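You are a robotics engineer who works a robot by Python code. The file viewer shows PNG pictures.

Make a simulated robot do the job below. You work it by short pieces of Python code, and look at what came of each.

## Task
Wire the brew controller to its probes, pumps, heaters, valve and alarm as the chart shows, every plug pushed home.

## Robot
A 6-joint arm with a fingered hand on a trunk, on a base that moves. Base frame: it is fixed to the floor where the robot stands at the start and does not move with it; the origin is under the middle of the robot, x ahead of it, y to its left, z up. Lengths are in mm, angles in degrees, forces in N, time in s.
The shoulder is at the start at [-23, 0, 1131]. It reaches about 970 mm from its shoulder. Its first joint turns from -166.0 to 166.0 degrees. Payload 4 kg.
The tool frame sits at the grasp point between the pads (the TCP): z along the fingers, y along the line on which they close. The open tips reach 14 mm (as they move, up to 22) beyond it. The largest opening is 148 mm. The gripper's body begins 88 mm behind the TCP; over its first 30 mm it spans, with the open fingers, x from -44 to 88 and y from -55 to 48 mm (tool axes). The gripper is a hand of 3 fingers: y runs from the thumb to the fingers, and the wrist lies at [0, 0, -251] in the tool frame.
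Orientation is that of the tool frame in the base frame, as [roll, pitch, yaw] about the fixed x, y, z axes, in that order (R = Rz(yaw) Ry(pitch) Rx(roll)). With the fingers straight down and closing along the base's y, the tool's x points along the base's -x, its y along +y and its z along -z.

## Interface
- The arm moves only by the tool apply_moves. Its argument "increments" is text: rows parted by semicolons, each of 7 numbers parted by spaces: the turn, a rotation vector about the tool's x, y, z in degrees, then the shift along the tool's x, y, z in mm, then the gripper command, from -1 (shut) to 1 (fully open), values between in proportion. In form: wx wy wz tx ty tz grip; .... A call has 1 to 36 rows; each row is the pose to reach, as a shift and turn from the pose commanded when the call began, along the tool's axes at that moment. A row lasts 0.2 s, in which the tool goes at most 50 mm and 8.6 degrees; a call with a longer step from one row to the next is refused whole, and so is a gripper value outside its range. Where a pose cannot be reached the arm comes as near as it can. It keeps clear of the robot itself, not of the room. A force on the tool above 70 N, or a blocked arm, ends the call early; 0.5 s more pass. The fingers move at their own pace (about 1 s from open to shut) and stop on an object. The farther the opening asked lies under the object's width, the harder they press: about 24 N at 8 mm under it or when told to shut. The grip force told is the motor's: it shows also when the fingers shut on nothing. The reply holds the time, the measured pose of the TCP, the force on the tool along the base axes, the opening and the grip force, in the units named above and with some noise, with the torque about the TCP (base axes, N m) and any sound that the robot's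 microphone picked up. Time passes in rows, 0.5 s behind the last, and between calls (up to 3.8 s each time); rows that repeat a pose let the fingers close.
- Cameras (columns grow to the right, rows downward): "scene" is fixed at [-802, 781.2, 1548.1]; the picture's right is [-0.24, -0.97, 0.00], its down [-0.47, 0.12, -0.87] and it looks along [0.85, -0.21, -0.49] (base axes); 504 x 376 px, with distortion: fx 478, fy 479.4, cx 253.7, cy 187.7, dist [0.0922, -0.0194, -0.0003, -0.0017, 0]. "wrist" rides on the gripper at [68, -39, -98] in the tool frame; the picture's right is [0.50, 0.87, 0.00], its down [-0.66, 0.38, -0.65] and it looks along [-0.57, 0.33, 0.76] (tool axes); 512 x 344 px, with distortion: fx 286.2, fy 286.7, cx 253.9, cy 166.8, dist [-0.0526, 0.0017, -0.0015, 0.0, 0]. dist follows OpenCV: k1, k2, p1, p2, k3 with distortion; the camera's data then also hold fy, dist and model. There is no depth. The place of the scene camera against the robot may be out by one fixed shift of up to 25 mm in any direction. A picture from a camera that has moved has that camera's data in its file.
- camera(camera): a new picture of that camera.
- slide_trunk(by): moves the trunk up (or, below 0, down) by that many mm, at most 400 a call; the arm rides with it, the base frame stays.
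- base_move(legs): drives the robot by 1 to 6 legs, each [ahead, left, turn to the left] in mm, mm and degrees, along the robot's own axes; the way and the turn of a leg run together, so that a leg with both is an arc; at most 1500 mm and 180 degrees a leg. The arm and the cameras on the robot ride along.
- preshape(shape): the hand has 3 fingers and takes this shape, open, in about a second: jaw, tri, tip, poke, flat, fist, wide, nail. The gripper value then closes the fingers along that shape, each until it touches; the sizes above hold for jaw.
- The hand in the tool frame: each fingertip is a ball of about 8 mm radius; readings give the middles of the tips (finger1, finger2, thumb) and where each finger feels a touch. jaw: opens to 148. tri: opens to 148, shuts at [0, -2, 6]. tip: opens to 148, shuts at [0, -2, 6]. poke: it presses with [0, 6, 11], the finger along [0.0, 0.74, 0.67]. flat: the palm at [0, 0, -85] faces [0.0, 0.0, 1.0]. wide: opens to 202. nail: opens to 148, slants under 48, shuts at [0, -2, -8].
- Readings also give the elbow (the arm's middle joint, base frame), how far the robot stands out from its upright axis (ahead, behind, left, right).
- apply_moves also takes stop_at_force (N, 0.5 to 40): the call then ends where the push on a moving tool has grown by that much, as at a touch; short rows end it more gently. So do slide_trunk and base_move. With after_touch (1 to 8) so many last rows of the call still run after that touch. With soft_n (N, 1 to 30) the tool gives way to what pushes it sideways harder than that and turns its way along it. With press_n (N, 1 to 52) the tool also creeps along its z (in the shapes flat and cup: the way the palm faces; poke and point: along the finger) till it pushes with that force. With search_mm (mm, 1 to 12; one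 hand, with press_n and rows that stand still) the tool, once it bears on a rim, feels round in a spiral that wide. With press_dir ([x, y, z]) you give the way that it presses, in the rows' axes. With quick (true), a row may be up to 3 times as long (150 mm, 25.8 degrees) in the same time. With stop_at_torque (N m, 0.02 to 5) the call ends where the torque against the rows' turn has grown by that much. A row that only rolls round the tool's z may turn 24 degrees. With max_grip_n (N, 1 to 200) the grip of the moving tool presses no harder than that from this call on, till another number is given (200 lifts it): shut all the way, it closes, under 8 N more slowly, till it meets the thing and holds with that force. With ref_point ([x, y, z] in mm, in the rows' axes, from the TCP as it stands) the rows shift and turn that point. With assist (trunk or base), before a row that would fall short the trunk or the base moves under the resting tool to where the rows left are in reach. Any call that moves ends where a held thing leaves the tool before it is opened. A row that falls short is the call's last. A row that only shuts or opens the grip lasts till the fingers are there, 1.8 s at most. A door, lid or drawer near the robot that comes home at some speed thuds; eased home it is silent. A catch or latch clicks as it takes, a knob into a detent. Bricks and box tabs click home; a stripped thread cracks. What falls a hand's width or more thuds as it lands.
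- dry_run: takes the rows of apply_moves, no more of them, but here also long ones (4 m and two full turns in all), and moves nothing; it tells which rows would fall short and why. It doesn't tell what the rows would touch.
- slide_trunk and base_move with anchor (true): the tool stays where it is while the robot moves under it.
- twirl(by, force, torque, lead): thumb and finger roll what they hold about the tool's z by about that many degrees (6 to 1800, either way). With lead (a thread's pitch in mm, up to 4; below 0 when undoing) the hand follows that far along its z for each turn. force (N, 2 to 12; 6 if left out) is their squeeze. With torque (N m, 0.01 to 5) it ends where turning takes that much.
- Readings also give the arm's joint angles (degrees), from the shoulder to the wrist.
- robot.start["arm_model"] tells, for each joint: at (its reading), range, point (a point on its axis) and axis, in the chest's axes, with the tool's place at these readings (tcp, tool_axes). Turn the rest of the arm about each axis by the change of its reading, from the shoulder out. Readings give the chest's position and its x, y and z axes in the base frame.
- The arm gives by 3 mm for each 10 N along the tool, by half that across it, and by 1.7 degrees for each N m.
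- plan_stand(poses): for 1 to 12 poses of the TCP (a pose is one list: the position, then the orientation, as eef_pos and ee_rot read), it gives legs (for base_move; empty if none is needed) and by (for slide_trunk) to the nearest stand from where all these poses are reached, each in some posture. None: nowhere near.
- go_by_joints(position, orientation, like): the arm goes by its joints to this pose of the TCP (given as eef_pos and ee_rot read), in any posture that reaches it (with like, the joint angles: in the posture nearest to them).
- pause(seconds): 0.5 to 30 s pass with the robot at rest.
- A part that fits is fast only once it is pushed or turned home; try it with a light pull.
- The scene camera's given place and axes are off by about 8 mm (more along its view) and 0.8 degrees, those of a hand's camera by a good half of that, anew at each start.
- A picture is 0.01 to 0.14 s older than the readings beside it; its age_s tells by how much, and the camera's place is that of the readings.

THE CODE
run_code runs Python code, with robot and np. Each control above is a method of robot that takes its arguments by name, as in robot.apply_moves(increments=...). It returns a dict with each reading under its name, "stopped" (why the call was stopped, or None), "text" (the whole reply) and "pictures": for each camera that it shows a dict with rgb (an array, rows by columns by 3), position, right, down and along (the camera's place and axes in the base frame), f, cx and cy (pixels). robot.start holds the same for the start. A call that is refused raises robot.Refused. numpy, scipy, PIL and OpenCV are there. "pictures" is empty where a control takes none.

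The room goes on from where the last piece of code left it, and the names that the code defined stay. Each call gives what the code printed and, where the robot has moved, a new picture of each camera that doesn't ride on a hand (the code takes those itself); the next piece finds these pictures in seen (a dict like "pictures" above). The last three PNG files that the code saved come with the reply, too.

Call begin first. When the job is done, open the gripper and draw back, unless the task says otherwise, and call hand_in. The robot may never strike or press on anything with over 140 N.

Request:
begin()

```text
The code runs in /workdir/runs/start0.
t: 0.0
eef_pos: [405.4, -43.1, 1112.7]
ee_rot: [-180.0, 0.0, 180.0]
ft_force: [1.0, -0.3, 0.4]
torque: [0.02, -0.05, -0.02]
grip_width: 148.0
grip_force: 0.0
shape: jaw
fingertips: [[72.0, 41.2, 5.9], [-70.9, 41.2, 6.0], [0.0, -82.2, 5.7]]
joint angles: [6.1, 3.5, 0.0, 107.2, 0.9, 62.0, -96.5]
elbow: [86.4, -5.2, 1492.0]
trunk travel left (down, up): [-280.0, 37.0]
robot x, y, heading: [2.3, -1.9, -0.2]
stands out: [488.0, 274.0, 378.0, 260.0]
chest position: [-52.9, -0.5, 1135.2]
chest axes: [[0.992, 0.0, -0.1263], [0.0, 1.0, 0.0], [0.1263, 0.0, 0.992]]
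at 0 s; pictures: scene
```

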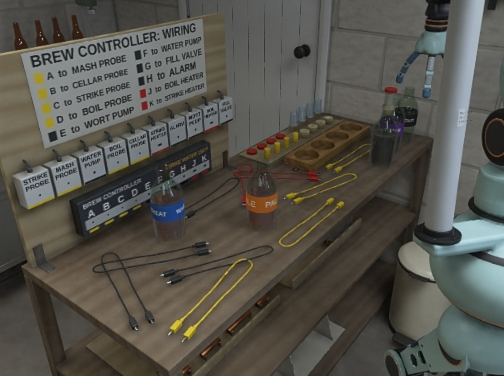

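```python
import cv2, json
from PIL import Image
print({k:v for k,v in robot.start.items() if k not in('pictures',)})
r=robot.camera(camera='wrist')
p=r['pictures']['wrist']
print({k:v for k,v in p.items() if k!='rgb'})
Image.fromarray(p['rgb']).resize((1024,688),Image.LANCZOS).save('w.png')
r=robot.camera(camera='scene')
p=r['pictures']['scene']
print({k:v for k,v in p.items() if k!='rgb'})
Image.fromarray(p['rgb']).resize((1512,1128),Image.LANCZOS).save('s.png')
```

```text
{'stopped': None, 'text': 't: 0.0\neef_pos: [405.4, -43.1, 1112.7]\nee_rot: [-180.0, 0.0, 180.0]\nft_force: [1.0, -0.3, 0.4]\ntorque: [0.02, -0.05, -0.02]\ngrip_width: 148.0\ngrip_force: 0.0\nshape: jaw\nfingertips: [[72.0, 41.2, 5.9], [-70.9, 41.2, 6.0], [0.0, -82.2, 5.7]]\njoint angles: [6.1, 3.5, 0.0, 107.2, 0.9, 62.0, -96.5]\nelbow: [86.4, -5.2, 1492.0]\ntrunk travel left (down, up): [-280.0, 37.0]\nrobot x, y, heading: [2.3, -1.9, -0.2]\nstands out: [488.0, 274.0, 378.0, 260.0]\nchest position: [-52.9, -0.5, 1135.2]\nchest axes: [[0.992, 0.0, -0.1263], [0.0, 1.0, 0.0], [0.1263, 0.0, 0.992]]', 't': 0.0, 'eef_pos': [405.4, -43.1, 1112.7], 'ee_rot': [-180.0, 0.0, 180.0], 'ft_force': [1.0, -0.3, 0.4], 'torque': [0.02, -0.05, -0.02], 'grip_width': 148.0, 'grip_force': 0.0, 'shape': 'jaw', 'fingertips': [[72.0, 41.2, 5.9], [-70.9, 41.2, 6.0], [0.0, -82.2, 5.7]], 'joint angles': [6.1, 3.5, 0.0, 107.2, 0.9, 62.0, -96.5], 'elbow': [86.4, -5.2, 1492.0], 'trunk travel left (down, up)': [-280.0, 37.0], 'robot x, y, heading': [2.3, -1.9, -0.2], 'stands out': [488.0, 274.0, 378.0, 260.0], 'chest position': [-52.9, -0.5, 1135.2], 'chest axes': [[0.992, 0.0, -0.1263], [0.0, 1.0, 0.0], [0.1263, 0.0, 0.992]], 'arm_model': {'at': [6.1, 3.55, 0.0, 107.24, 0.87, 61.99, -96.46], 'range': [[-164.0, 164.0], [-84.0, 118.0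], [0.0, 0.0], [2.0, 147.0], [-164.0, 164.0], [-115.0, 115.0], [-172.0, 172.0]], 'point': [[30.0, 0.0, -167.5], [30.0, 0.0, 0.0], [36.9, -0.7, 112.1], [90.8, -6.5, 371.3], [207.0, -18.9, 367.6], [425.5, -42.3, 284.2], [434.3, -42.3, 214.8]], 'axis': [[0.0, 0.0, -1.0], [0.1063, 0.9943, 0.0], [0.0, 0.0, 0.0], [0.1063, 0.9943, 0.0], [0.9296, -0.0994, -0.3549], [0.1117, 0.9936, 0.0143], [0.1265, 0.0, -0.992]], 'slides': [False, False, False, False, False, False, False], 'tcp': [457.2, -42.3, 35.5], 'tool_axes': [[-0.992, 0.0, -0.1265], [0.0, 1.0, 0.0], [0.1265, 0.0, -0.992]]}}
{'position': array([ 335.7,  -81.9, 1210.6]), 'right': array([-0.5005,  0.8657, -0.    ]), 'down': array([0.6552, 0.3787, 0.6536]), 'along': array([ 0.5659,  0.3271, -0.7569]), 'f': 286.2, 'cx': 253.9, 'cy': 166.8, 'fy': 286.7, 'dist': array([-0.0526,  0.0017, -0.0015,  0.    ,  0.    ]), 'model': 'radial', 'age_s': 0.039}
{'position': array([-802. ,  781.2, 1548.1]), 'right': array([-0.2398, -0.9708,  0.    ]), 'down': array([-0.4728,  0.1168, -0.8734]), 'along': array([ 0.8479, -0.2094, -0.487 ]), 'f': 478.0, 'cx': 253.7, 'cy': 187.7, 'fy': 479.4, 'dist': array([ 0.0922, -0.0194, -0.0003, -0.0017,  0.    ]), 'model': 'radial', 'age_s': 0.042}
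at 0 s; pictures: w.png, s.png
```

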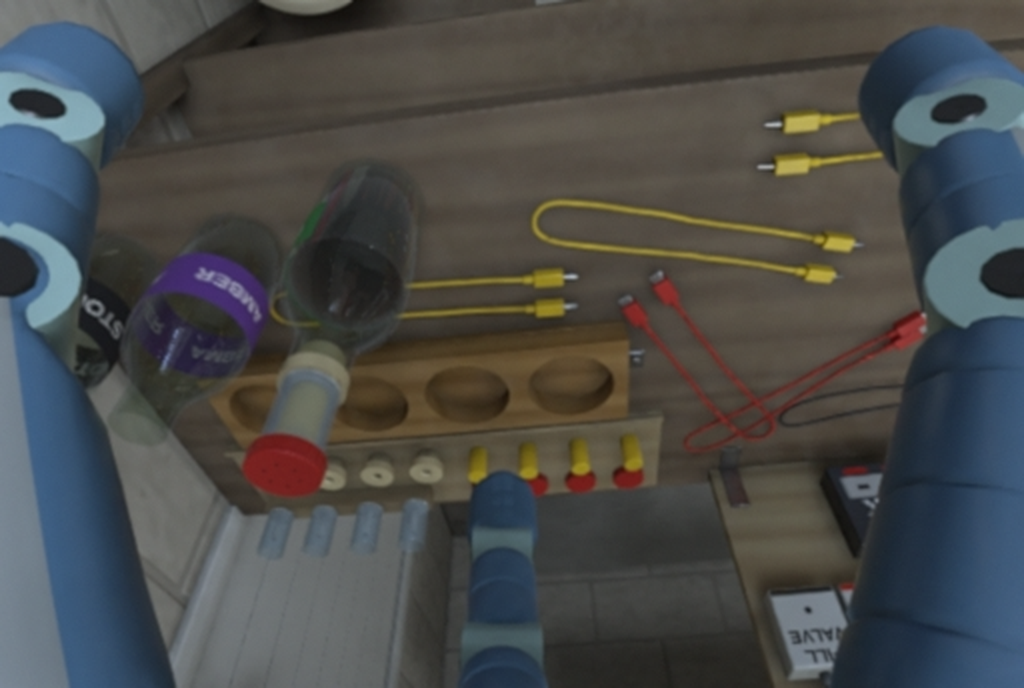

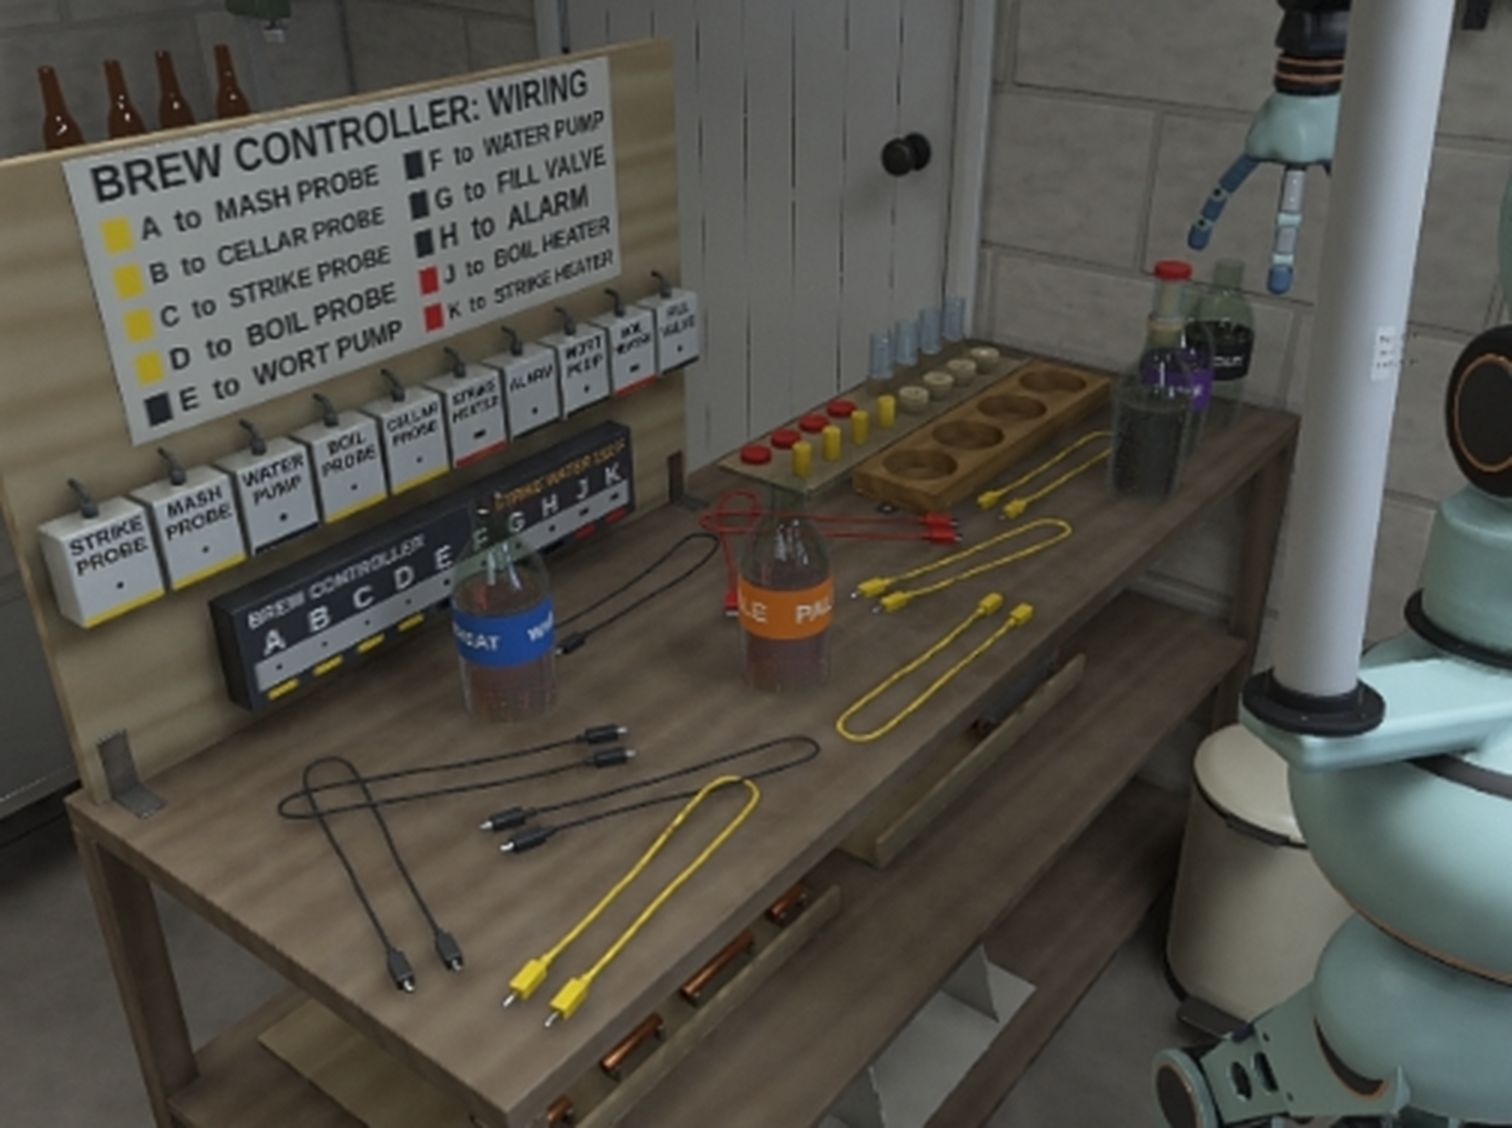

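```python
import time
from scipy.spatial.transform import Rotation as Rot
np.set_printoptions(precision=2,suppress=True,linewidth=150)
def Kof(p): return np.array([[p['f'],0,p['cx']],[0,p['fy'],p['cy']],[0,0,1.]])
def Rc(p):
    M=np.array([p['right'],p['down'],p['along']]).T
    u,s,vt=np.linalg.svd(M); return u@vt
def ray(p,uv):
    n=cv2.undistortPoints(np.array([[uv]],float),Kof(p),np.array(p['dist'],float))[0,0]
    d=Rc(p)@np.array([n[0],n[1],1.]); return np.array(p['position'],float),d/np.linalg.norm(d)
def proj(p,X):
    X=np.atleast_2d(np.array(X,float)); c=(X-p['position'])@Rc(p)
    uv,_=cv2.projectPoints(c,np.zeros(3),np.zeros(3),Kof(p),np.array(p['dist'],float)); 
    return uv[:,0,:] if len(X)>1 else uv[0,0]
def onz(p,uv,z):
    o,d=ray(p,uv); return o+d*(z-o[2])/d[2]
def onplane(p,uv,P0,n):
    o,d=ray(p,uv); return o+d*((np.array(P0)-o)@n)/(d@n)
def tri(obs):
    A=np.zeros((3,3));b=np.zeros(3);rs=[ray(p,uv) for p,uv in obs]
    for o,d in rs:
        M=np.eye(3)-np.outer(d,d);A+=M;b+=M@o
    X=np.linalg.solve(A,b)
    return X,[round(float(np.linalg.norm(np.cross(X-o,d))),2) for o,d in rs]
def up(uv,s): return ((uv[0]+.5)/s-.5,(uv[1]+.5)/s-.5)
W0=robot.camera(camera='wrist')['pictures']['wrist']; S0=robot.camera(camera='scene')['pictures']['scene']
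for a,b in [((990,497),(548,308)),((1015,507),(548,278)),((872,587),(820,274)),((890,601),(836,241)),((990,603),(792,164)),((1020,614),(802,122)),((1173,270),(285,465)),((682,362),(808,609))]:
    print(tri([(S0,up(a,3)),(W0,up(b,2))]))
```

```text
(array([629.59, 136.45, 768.41]), [12.5, 12.5])
(array([598.58, 116.85, 768.4 ]), [12.38, 12.38])
(array([461.02, 340.36, 768.03]), [10.61, 10.61])
(array([429.91, 328.36, 765.31]), [12.7, 12.7])
(array([396.86, 229.07, 770.09]), [11.37, 11.37])
(array([367.54, 207.67, 771.49]), [11.07, 11.07])
(array([ 624.9 ,  -55.14, 1031.69]), [11.24, 11.24])
(array([704.95, 501.85, 954.2 ]), [1.5, 1.5])
at 0 s; pictures: none, as the robot has not moved
```

```python
def ortho(p,O,ex,ey,w,h,res=1.0):
    # image col along ex, row along ey from origin O
    u,v=np.meshgrid(np.arange(int(w/res))*res,np.arange(int(h/res))*res)
    X=np.array(O)+u[...,None]*np.array(ex)+v[...,None]*np.array(ey)
    c=(X-p['position'])@Rc(p)
    z=np.maximum(c[...,2],1e-3);x=c[...,0]/z;y=c[...,1]/z;r2=x*x+y*y
    k1,k2,p1,p2,k3=p['dist']
    f=1+k1*r2+k2*r2*r2+k3*r2**3
    xd=x*f+2*p1*x*y+p2*(r2+2*x*x);yd=y*f+p1*(r2+2*y*y)+2*p2*x*y
    mx=(p['f']*xd+p['cx']);my=(p['fy']*yd+p['cy'])
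    bad=(c[...,2]<1)|(r2>2.0);mx[bad]=-10
    return cv2.remap(p['rgb'],mx.astype(np.float32),my.astype(np.float32),cv2.INTER_CUBIC)
for uv in [(510,1110),(1300,415),(68,797),(975,345),(108,800),(690,497)]:
    print(uv,onz(S0,up(uv,3),760))
for uv in [(110,155),(860,68),(712,470),(240,510)]:
    print(uv,onz(W0,up(uv,2),760))
im=ortho(S0,[1200,1400,762],[0,-1,0],[-1,0,0],1800,1600,1.5)
Image.fromarray(im).save('o.png')
```

```text
(510, 1110) [-111.67  783.18  760.  ]
(1300, 415) [ 798.42 -371.38  760.  ]
(68, 797) [ 315.17 1118.87  760.  ]
(975, 345) [1163.89  -43.3   760.  ]
(108, 800) [ 302.19 1085.99  760.  ]
(690, 497) [755.53 487.89 760.  ]
(110, 155) [ 668.76 -275.89  760.  ]
(860, 68) [308.44 211.02 760.  ]
(712, 470) [743.43 465.73 760.  ]
(240, 510) [1159.41  -55.45  760.  ]
at 0 s; pictures: o.png
```

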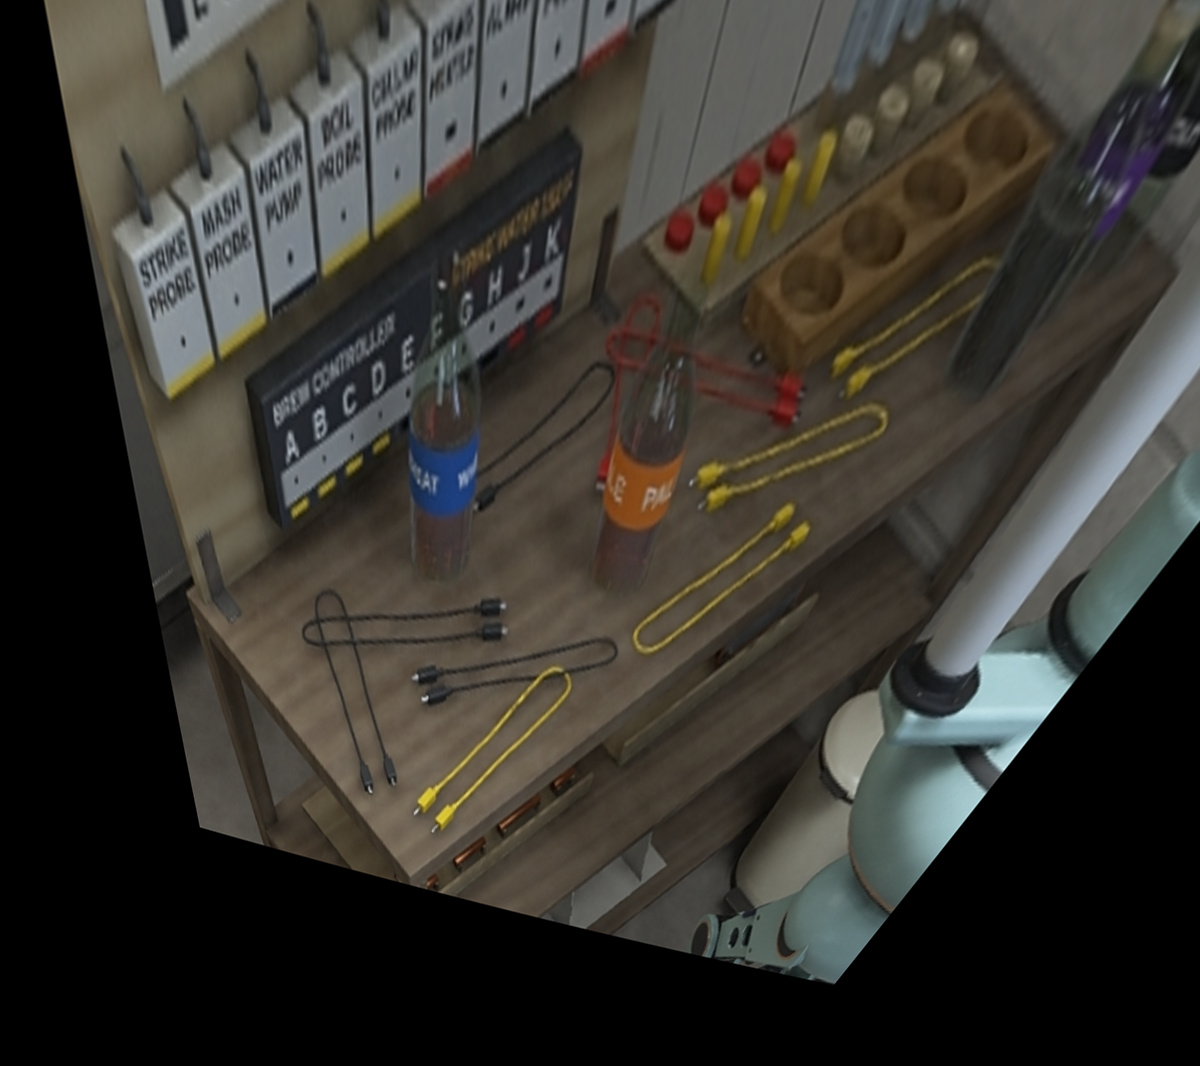

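```python
for uv in [(1185,1125),(1230,990),(1270,780)]:
    print(uv,onz(S0,up(uv,3),0),onz(S0,up(uv,3),400))
ims=[]
for sh in ['tip','nail']:
    r=robot.preshape(shape=sh); print(sh,r['grip_width'],r['fingertips'])
    for g in [0,-0.35,-0.5,-0.65,-0.8,-1]:
        r=robot.apply_moves(increments=f'0 0 0 0 0 0 {g}')
        print(g,r['grip_width'],r['grip_force'],r['fingertips'],list(r['pictures']))
        if g in(-0.5,-0.8,-1):
            ims.append(robot.camera(camera='wrist')['pictures']['wrist']['rgb'])
print(r['text'])
Image.fromarray(np.vstack([np.hstack(ims[:3]),np.hstack(ims[3:])])).save('w.png')
s=robot.camera(camera='scene')['pictures']['scene']['rgb']
Image.fromarray(s[0:130,370:500]).resize((780,780),Image.LANCZOS).save('s.png')
```

```text
(1185, 1125) [324.08 -59.54   0.  ] [ 33.12 157.69 400.  ]
(1230, 990) [ 518.82 -236.47    0.  ] [177.54  26.47 400.  ]
(1270, 780) [ 939.59 -554.91    0.  ] [ 489.6  -209.68  400.  ]
tip 148.0 [[72.0, 41.2, 5.9], [-70.9, 41.2, 6.0], [0.0, -82.2, 5.7]]
0 73.2 0.1 [[38.2, 23.3, 6.2], [-38.4, 21.4, 5.6], [-0.2, -45.0, 5.5]] []
-0.35 47.0 0.0 [[26.7, 15.0, 5.9], [-26.9, 14.8, 5.0], [-0.3, -31.8, 6.9]] []
-0.5 36.3 0.0 [[20.7, 12.4, 4.0], [-20.2, 11.8, 4.6], [0.8, -25.5, 4.9]] []
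-0.65 24.6 0.1 [[10.9, 6.0, 2.2], [-11.8, 5.8, 2.3], [0.0, -16.2, 4.7]] []
-0.8 15.2 0.1 [[12.5, 6.9, 4.9], [-12.9, 7.0, 4.5], [-0.6, -14.8, 6.0]] []
-1 0.0 24.5 [[5.6, 4.0, 5.6], [-5.9, 4.1, 6.2], [0.3, -6.3, 6.1]] []
nail 138.5 [[67.0, 38.8, 8.0], [-66.8, 39.9, 8.3], [0.5, -75.6, 8.7]]
0 72.3 0.0 [[37.6, 21.9, 6.6], [-38.0, 22.1, 5.9], [0.3, -44.0, 6.1]] []
-0.35 48.5 0.0 [[27.3, 15.5, -7.8], [-26.8, 16.0, -8.6], [0.2, -32.8, -7.4]] []
-0.5 37.6 0.0 [[22.3, 13.1, -8.3], [-21.6, 12.4, -8.7], [0.0, -24.1, -7.9]] []
-0.65 24.8 0.1 [[17.0, 9.9, -7.8], [-17.6, 10.0, -8.1], [-0.1, -21.2, -7.7]] []
-0.8 14.1 0.0 [[13.4, 8.8, -7.4], [-13.3, 8.5, -7.9], [0.8, -15.0, -8.0]] []
-1 0.0 23.7 [[5.8, 3.8, -8.0], [-5.7, 3.5, -7.5], [0.2, -5.8, -8.0]] []
t: 16.5
eef_pos: [405.4, -43.1, 1112.7]
ee_rot: [-180.0, 0.0, 180.0]
ft_force: [0.5, 0.3, -0.2]
mean force: [-0.39, -0.12, -0.01]
torque: [-0.05, 0.02, 0.0]
grip_width: 0.0
grip_force: 23.7
shape: nail
fingertips: [[5.8, 3.8, -8.0], [-5.7, 3.5, -7.5], [0.2, -5.8, -8.0]]
joint angles: [6.1, 3.5, 0.0, 107.2, 0.9, 62.0, -96.5]
elbow: [86.4, -5.2, 1492.0]
joints allow a turn about the tool's z of: [260.0, -70.0]
trunk travel left (down, up): [-280.0, 37.0]
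robot x, y, heading: [2.3, -1.9, -0.2]
stands out: [463.0, 274.0, 378.0, 260.0]
chest position: [-52.9, -0.5, 1135.2]
chest axes: [[0.992, 0.0, -0.1263], [0.0, 1.0, 0.0], [0.1263, 0.0, 0.992]]
at 17 s; pictures: scene, w.png, s.png
```

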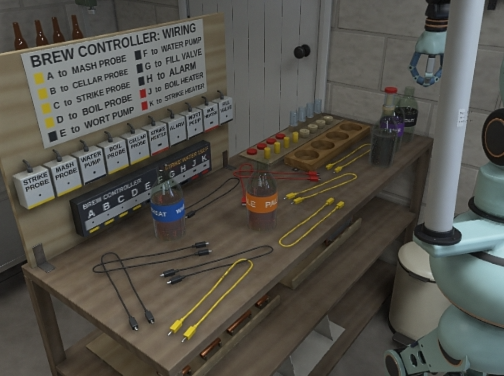

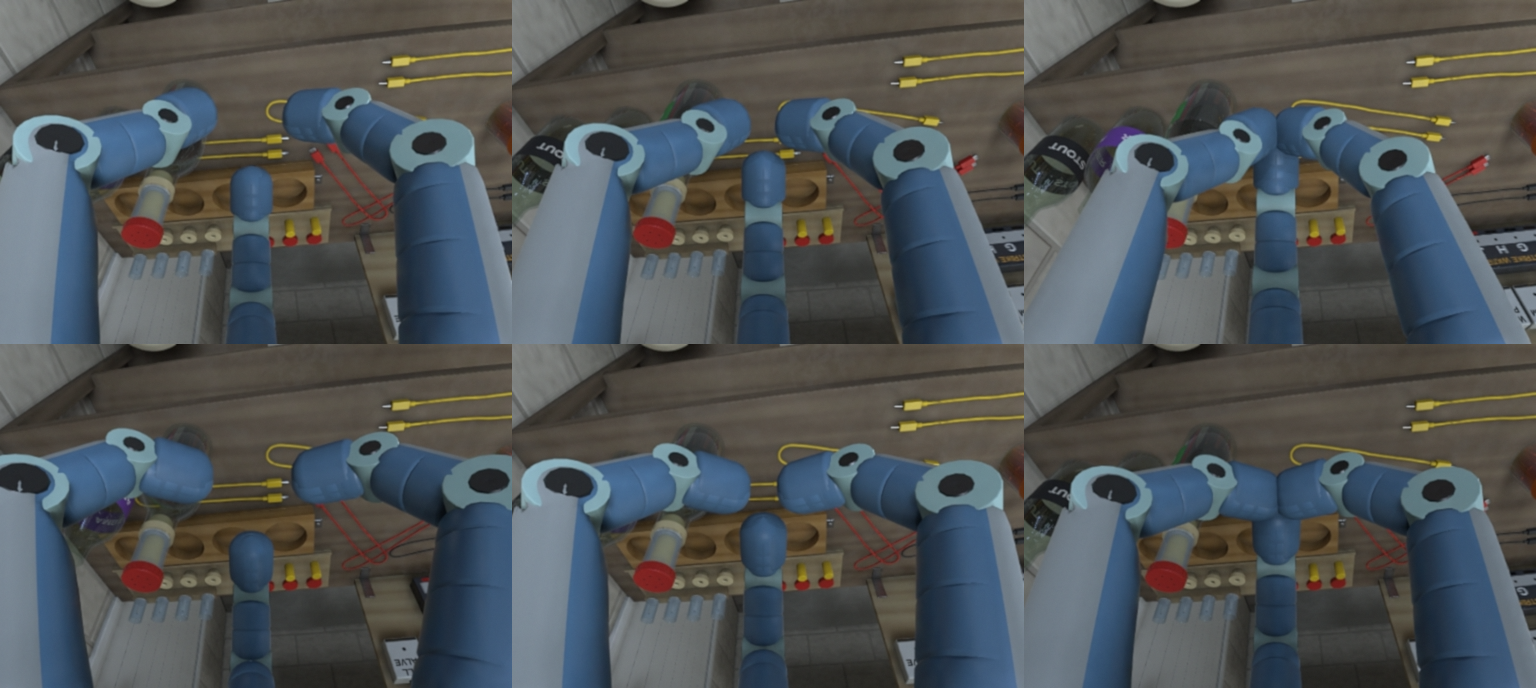

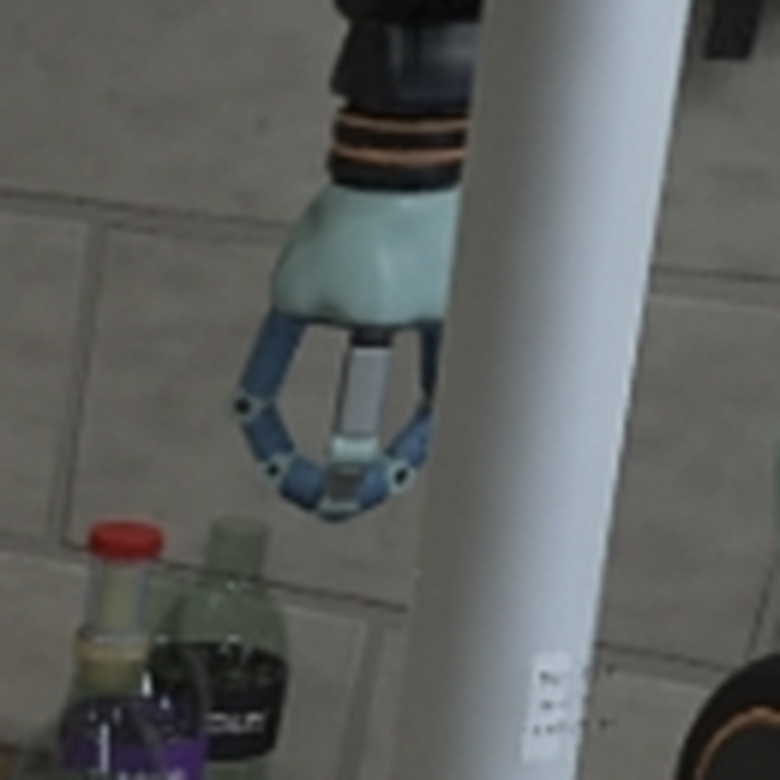

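```python
ST={'r':r,'g':-1.0}
def rd(r):
    if 'eef_pos' in r: ST['r']=r
    return r
def pose(r=None):
    r=r or ST['r']; return np.array(r['eef_pos'],float),Rot.from_euler('xyz',r['ee_rot'],degrees=True).as_matrix()
def G(w): return float(np.clip(w/74.-1,-1,1))
def rows_to(way,step=40,astep=7,hold=0,p0=None,R0=None):
    # way: list of (pos,R,grip)
    if p0 is None: p0,R0=pose()
    out=[];pc,Rcur=p0,R0
    for w in way:
        p,R,g=w[:3]; st=w[3] if len(w)>3 else step
        p=np.array(p,float)
        rv=Rot.from_matrix(Rcur.T@R).as_rotvec()
        n=max(1,int(np.ceil(max(np.linalg.norm(p-pc)/st,np.degrees(np.linalg.norm(rv))/astep))))
        for i in range(1,n+1):
            pi=pc+(p-pc)*i/n;Ri=Rcur@Rot.from_rotvec(rv*i/n).as_matrix()
            out.append((pi,Ri,g))
        pc,Rcur=p,R
    out+= [out[-1]]*hold
    return out
def fmt(rows,p0,R0):
    s=[]
    for p,R,g in rows:
        w=np.degrees(Rot.from_matrix(R0.T@R).as_rotvec());t=R0.T@(p-p0)
        s.append(' '.join('%.3f'%v for v in (*w,*t,g)))
    return '; '.join(s)
def run_rows(rows,**kw):
    while rows:
        p0,R0=pose()
        n=min(36,len(rows))
        # keep rotation vectors under 170 deg
        for i in range(n):
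            if np.degrees(Rot.from_matrix(R0.T@rows[i][1]).magnitude())>165: n=max(i,1);break
        ch,rows=rows[:n],rows[n:]
        r=rd(robot.apply_moves(increments=fmt(ch,p0,R0),**kw)); ST['g']=ch[-1][2]
        if r['stopped']: print('STOPPED:',r['stopped']); return r
    return r
def move(p=None,R=None,g=None,step=40,astep=7,hold=0,**kw):
    p0,R0=pose()
    p=p0 if p is None else np.array(p,float);R=R0 if R is None else R;g=ST['g'] if g is None else g
    return run_rows(rows_to([(p,R,g)],step,astep,hold),**kw)
def dry(way):
    p0,R0=pose()
    r=robot.dry_run(increments=fmt([(np.array(p,float),R,ST['g']) for p,R in way],p0,R0)); return r['text']
def cam(c='wrist'):
    return robot.camera(camera=c)['pictures'][c]
def save(p,name='w.png',s=2,box=None):
    a=p['rgb'] if isinstance(p,dict) else p
    if box: a=a[box[1]:box[3],box[0]:box[2]]
    Image.fromarray(a).resize((int(a.shape[1]*s),int(a.shape[0]*s)),Image.BICUBIC).save(name)
def Rz(a): return Rot.from_euler('z',a,degrees=True).as_matrix()
def Ry(a): return Rot.from_euler('y',a,degrees=True).as_matrix()
def Rx(a): return Rot.from_euler('x',a,degrees=True).as_matrix()
RD=np.array([[-1,0,0],[0,1,0],[0,0,-1.]])
rd(robot.preshape(shape='jaw')); ST['g']=1
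print(dry([(pose()[0],Rz(-90)@RD),(pose()[0],Rz(-170)@RD)]))
r=move(R=Rz(-120)@RD)
print(r['text'])
B1=cam();save(B1)
```

```text
every row is in reach
fingertips at the last pose, as now bent (base frame): [[479.0, -69.0, 1106.0], [345.0, -92.0, 1106.0], [392.0, 35.0, 1105.0]]
t: 21.4
eef_pos: [405.2, -43.0, 1112.6]
ee_rot: [-179.9, 0.2, 60.1]
ft_force: [0.6, 0.3, 0.3]
torque: [-0.01, -0.01, 0.01]
grip_width: 146.9
grip_force: 0.1
shape: jaw
fingertips: [[71.0, 40.5, 5.8], [-71.4, 41.6, 6.2], [-0.1, -82.3, 6.2]]
joint angles: [6.0, 3.7, 0.0, 107.1, 0.7, 62.3, 23.6]
elbow: [84.4, -3.9, 1488.9]
joints allow a turn about the tool's z of: [140.0, -190.0]
trunk travel left (down, up): [-280.0, 37.0]
robot x, y, heading: [2.3, -1.9, -0.2]
stands out: [488.0, 274.0, 378.0, 260.0]
chest position: [-52.9, -0.5, 1135.2]
chest axes: [[0.992, 0.0, -0.1263], [0.0, 1.0, 0.0], [0.1263, 0.0, 0.992]]
at 21 s; pictures: scene, w.png
```

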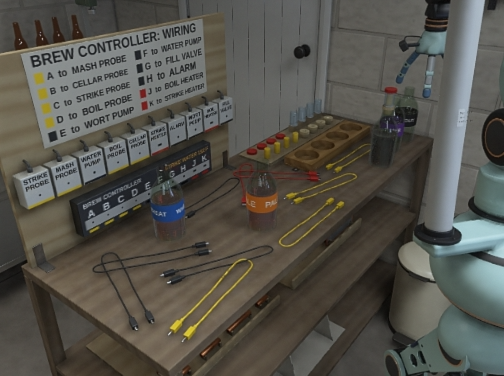

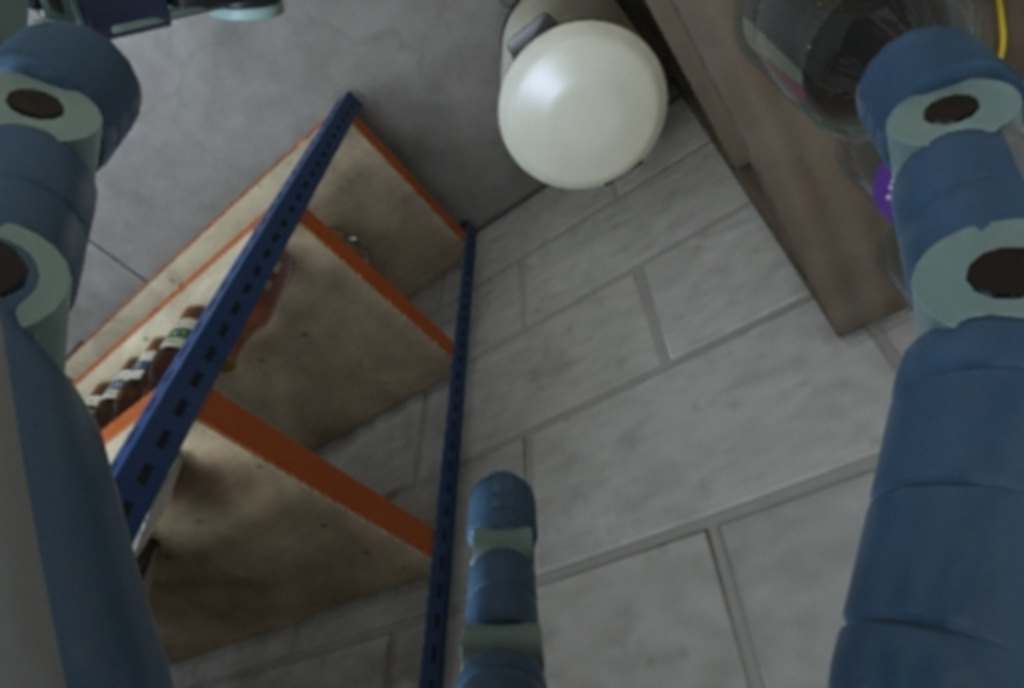

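```python
r=move(R=Rz(-215)@RD@Rot.from_rotvec(np.radians(20)*np.array([0.5,0.866,0])).as_matrix())
print(r['text'])
B2=cam();save(B2); print(B2['along'])
im=ortho(B2,[600,700,60],[0,-1,0],[-1,0,0],1400,1200,1.5)
Image.fromarray(im).save('o.png')
```

```text
t: 24.5
eef_pos: [405.8, -42.8, 1113.0]
ee_rot: [-169.2, -17.5, -37.0]
ft_force: [0.4, 0.1, 0.2]
torque: [-0.01, 0.01, -0.01]
grip_width: 146.9
grip_force: 0.0
shape: jaw
fingertips: [[71.0, 40.5, 5.8], [-71.4, 41.6, 6.2], [-0.1, -82.3, 6.2]]
joint angles: [6.5, -7.8, 0.0, 124.0, 2.6, 36.3, 117.2]
elbow: [11.5, 1.9, 1506.7]
joints allow a turn about the tool's z of: [50.0, -290.0]
trunk travel left (down, up): [-280.0, 37.0]
robot x, y, heading: [2.3, -1.9, -0.2]
stands out: [467.0, 274.0, 379.0, 260.0]
chest position: [-53.0, -0.5, 1135.2]
chest axes: [[0.992, 0.0, -0.1262], [0.0, 1.0, 0.0], [0.1262, 0.0, 0.992]]
[-0.35  0.04 -0.94]
at 24 s; pictures: scene, w.png, o.png
```

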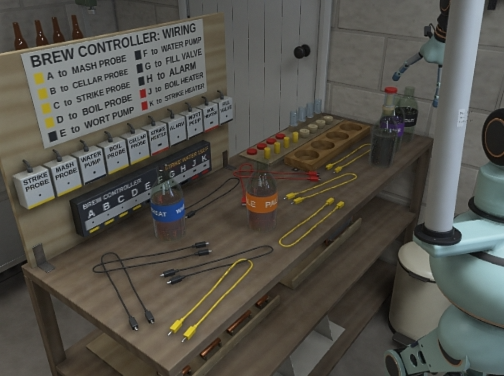

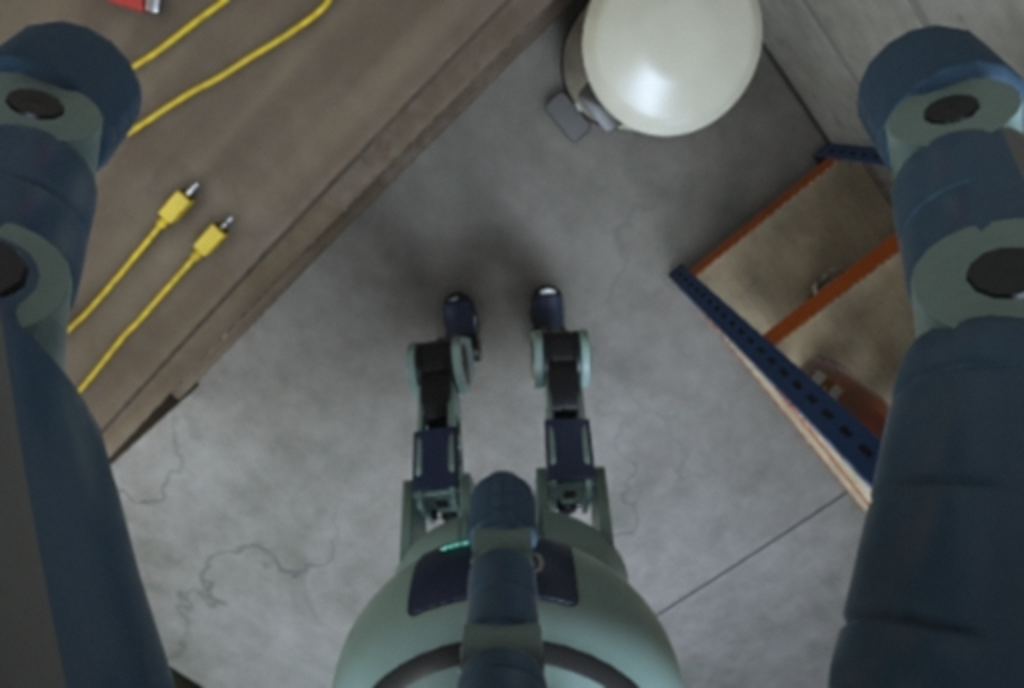

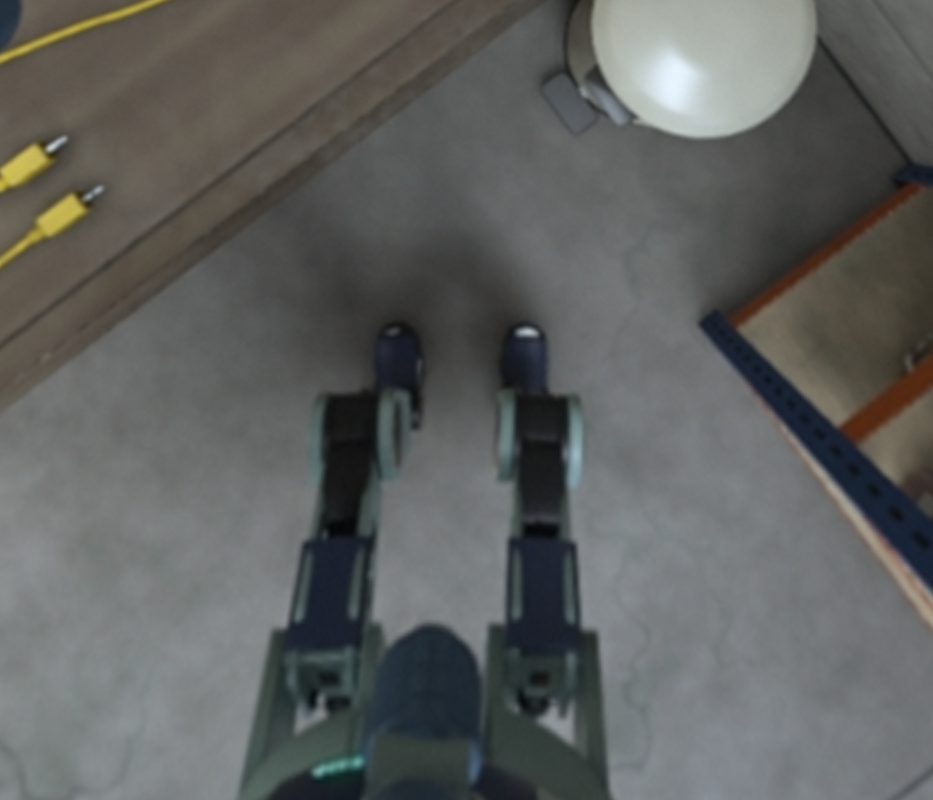

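```python
r=move(p=[400,-40,1150],R=Rz(-110)@RD); r=move(R=Rz(-30)@RD)
r=rd(robot.base_move(legs=[[0,0,37],[0,280,0]]))
print(r['text'])
p=cam();save(p)
```

```text
t: 35.6
eef_pos: [173.5, 432.3, 1149.6]
ee_rot: [-179.8, -0.1, -172.6]
ft_force: [0.2, -0.3, 0.0]
torque: [-0.01, -0.02, 0.0]
grip_width: 146.9
grip_force: 0.0
shape: jaw
fingertips: [[71.0, 40.5, 5.8], [-71.4, 41.6, 6.2], [-0.1, -82.3, 6.2]]
joint angles: [5.8, 1.0, 0.0, 104.1, 0.8, 67.8, -66.0]
elbow: [-110.7, 259.8, 1497.1]
trunk travel left (down, up): [-280.0, 37.0]
robot x, y, heading: [-168.5, 223.1, 37.3]
stands out: [491.0, 274.0, 377.0, 260.0]
chest position: [-210.8, 188.7, 1135.0]
chest axes: [[0.7878, 0.6029, -0.1263], [-0.6077, 0.7942, 0.0006], [0.1007, 0.0763, 0.992]]
at 36 s; pictures: scene, w.png
```

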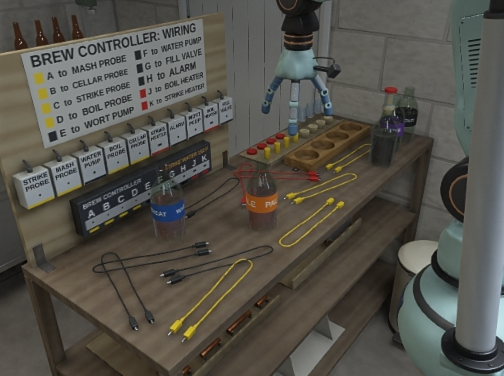

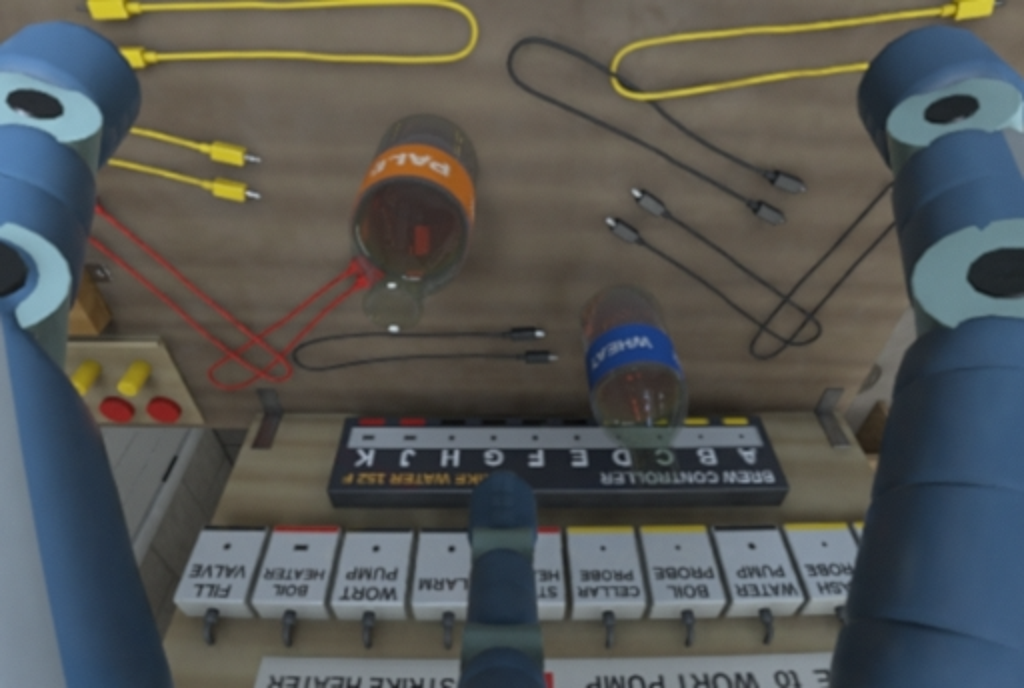

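```python
TH=37.0; TW=Rz(TH)
def pose(r=None):
    r=r or ST['r']; return TW.T@np.array(r['eef_pos'],float),TW.T@Rot.from_euler('xyz',r['ee_rot'],degrees=True).as_matrix()
def force(r=None):
    r=r or ST['r']; return TW.T@np.array(r.get('mean force',r['ft_force']),float)
HE={'dt':np.zeros(3),'dr':np.zeros(3)}
def cam(c='wrist'):
    r=robot.camera(camera=c); p=dict(r['pictures'][c]); rd(r)
    for k in('position','right','down','along'): p[k]=TW.T@np.array(p[k],float)
    p['tcp'],p['R']=pose(); p['pos0']=p['position'].copy(); p['Rc0']=Rc(p); p['cam']=c
    if c=='wrist': fixcam(p)
    return p
def fixcam(p):
    M=p['Rc0']@Rot.from_rotvec(HE['dr']).as_matrix()
    p['position']=p['pos0']+p['Rc0']@HE['dt']; p['right'],p['down'],p['along']=M.T
    return p
r=robot.camera(camera='wrist'); print(r['text'][:300], r.keys())
def Rl(az=0,tilt=0):
    # tool down with the camera looking toward azimuth az, then hand tilted so fingers point tilt deg toward az
    return Rz(az)@Ry(-tilt)@Rz(-30)@RD
SV=[]
for pp,az,tl in [((450,280,1120),0,0),((450,120,1120),0,10),((520,100,1080),25,10),((450,480,1120),0,10),((520,520,1080),-25,10),((520,300,1080),0,25),((560,300,1100),0,-20)]:
    r=move(pp,Rl(az,tl),g=1,hold=1); SV.append(cam()); print(pose()[0],r['joint angles'])
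def tile(ims,nc,s=1,name='w.png',rot=False):
    ims=[(a['rgb'] if isinstance(a,dict) else a) for a in ims]
    if rot: ims=[a[::-1,::-1] for a in ims]
    while len(ims)%nc: ims.append(np.zeros_like(ims[0]))
    save(np.vstack([np.hstack(ims[i:i+nc]) for i in range(0,len(ims),nc)]),name,s)
tile(SV,3,rot=True)
```

```text
taken dict_keys(['stopped', 'text', 'taken', 'pictures'])
[ 448.44  281.38 1119.8 ] [0.1, 9.4, 0.0, 97.7, 0.2, 65.6, -59.7]
[ 449.57  120.38 1121.3 ] [22.1, 7.8, 0.0, 101.1, 7.7, 55.0, -85.4]
[ 521.01   99.36 1078.3 ] [23.0, 22.5, 0.0, 86.0, 12.0, 58.7, -112.7]
[ 450.65  479.56 1120.8 ] [-26.3, 10.4, 0.0, 97.9, -9.1, 56.4, -29.5]
[ 517.86  520.07 1080.3 ] [-28.3, 26.4, 0.0, 79.9, -13.2, 61.9, -0.5]
[ 521.2   300.68 1079.9 ] [-2.5, 8.7, 0.0, 110.1, -2.8, 29.3, -55.4]
[ 560.9   298.69 1100.5 ] [-1.4, 46.2, 0.0, 40.7, 0.5, 105.6, -58.2]
at 47 s; pictures: scene, w.png
```

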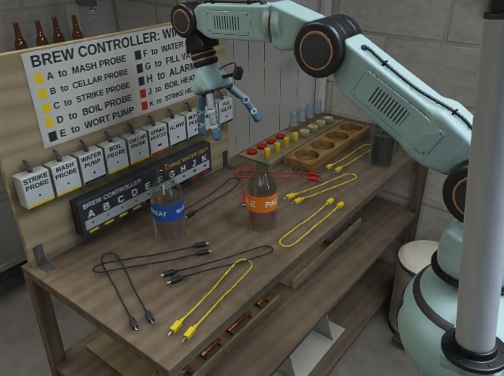

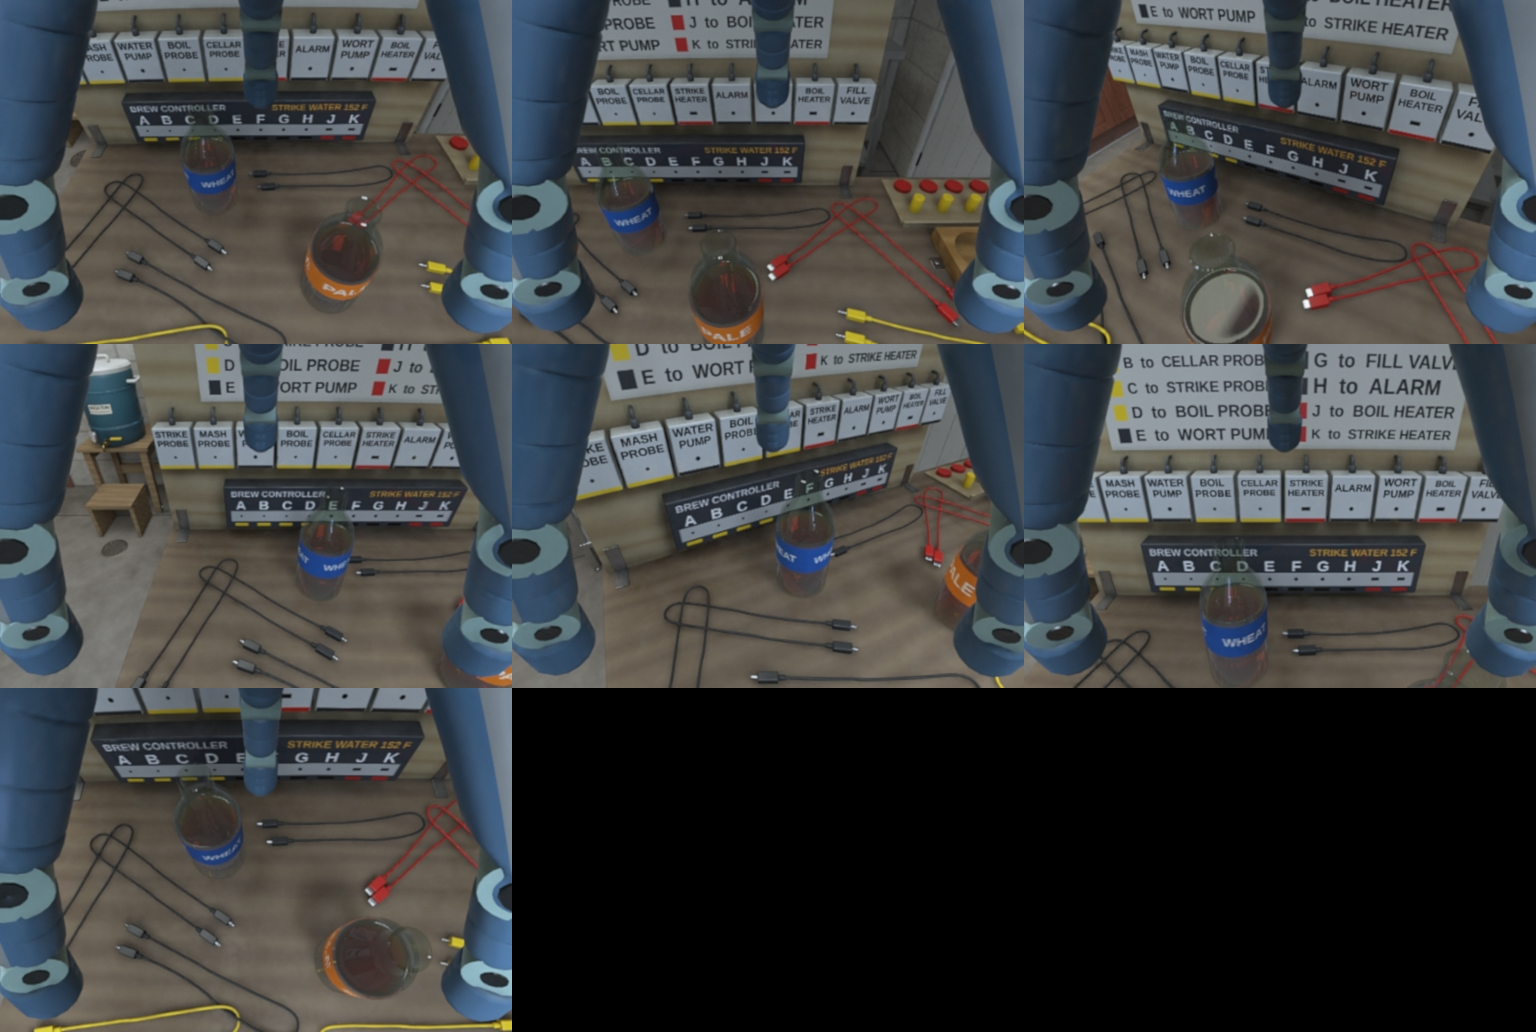

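```python
for pp,az,tl in [((600,300,1100),0,5),((620,150,1080),0,25),((620,480,1080),0,25),((600,420,1080),-50,10),((600,170,1080),50,10)]:
    r=move(pp,Rl(az,tl),g=1,hold=3); SV.append(cam()); print(pose()[0],r['joint angles'])
# rolled about the camera's line of view
for roll in (-50,50):
    R=Rl(0,15); ax=np.array([-0.57,0.33,0.76]);ax/=np.linalg.norm(ax)
    R=R@Rot.from_rotvec(np.radians(roll)*ax).as_matrix()
    r=move((560,300,1130),R,g=1,hold=3); SV.append(cam()); print(pose()[0],r['joint angles'])
r=move((520,300,1130),Rl(0,15),hold=3); SV.append(cam())
tile(SV[7:],3,rot=True)
```

```text
[ 599.46  300.68 1099.6 ] [-1.8, 30.8, 0.0, 66.9, -0.6, 70.3, -57.2]
[ 619.2   149.57 1079.3 ] [14.6, 24.6, 0.0, 85.5, 12.4, 39.0, -81.7]
[ 618.91  480.36 1080.5 ] [-21.1, 28.0, 0.0, 80.0, -16.6, 42.6, -29.1]
[ 599.76  420.04 1080.2 ] [-16.7, 35.5, 0.0, 62.9, -12.1, 71.3, 10.4]
[ 602.71  170.39 1079.1 ] [14.6, 33.7, 0.0, 66.1, 11.8, 68.9, -127.9]
[ 559.84  299.11 1130.8 ] [-17.3, 17.2, 0.0, 94.7, -48.5, 56.5, -51.0]
[ 559.9   299.69 1128.2 ] [13.3, 15.8, 0.0, 96.9, 48.8, 52.8, -65.9]
at 67 s; pictures: scene, w.png
```

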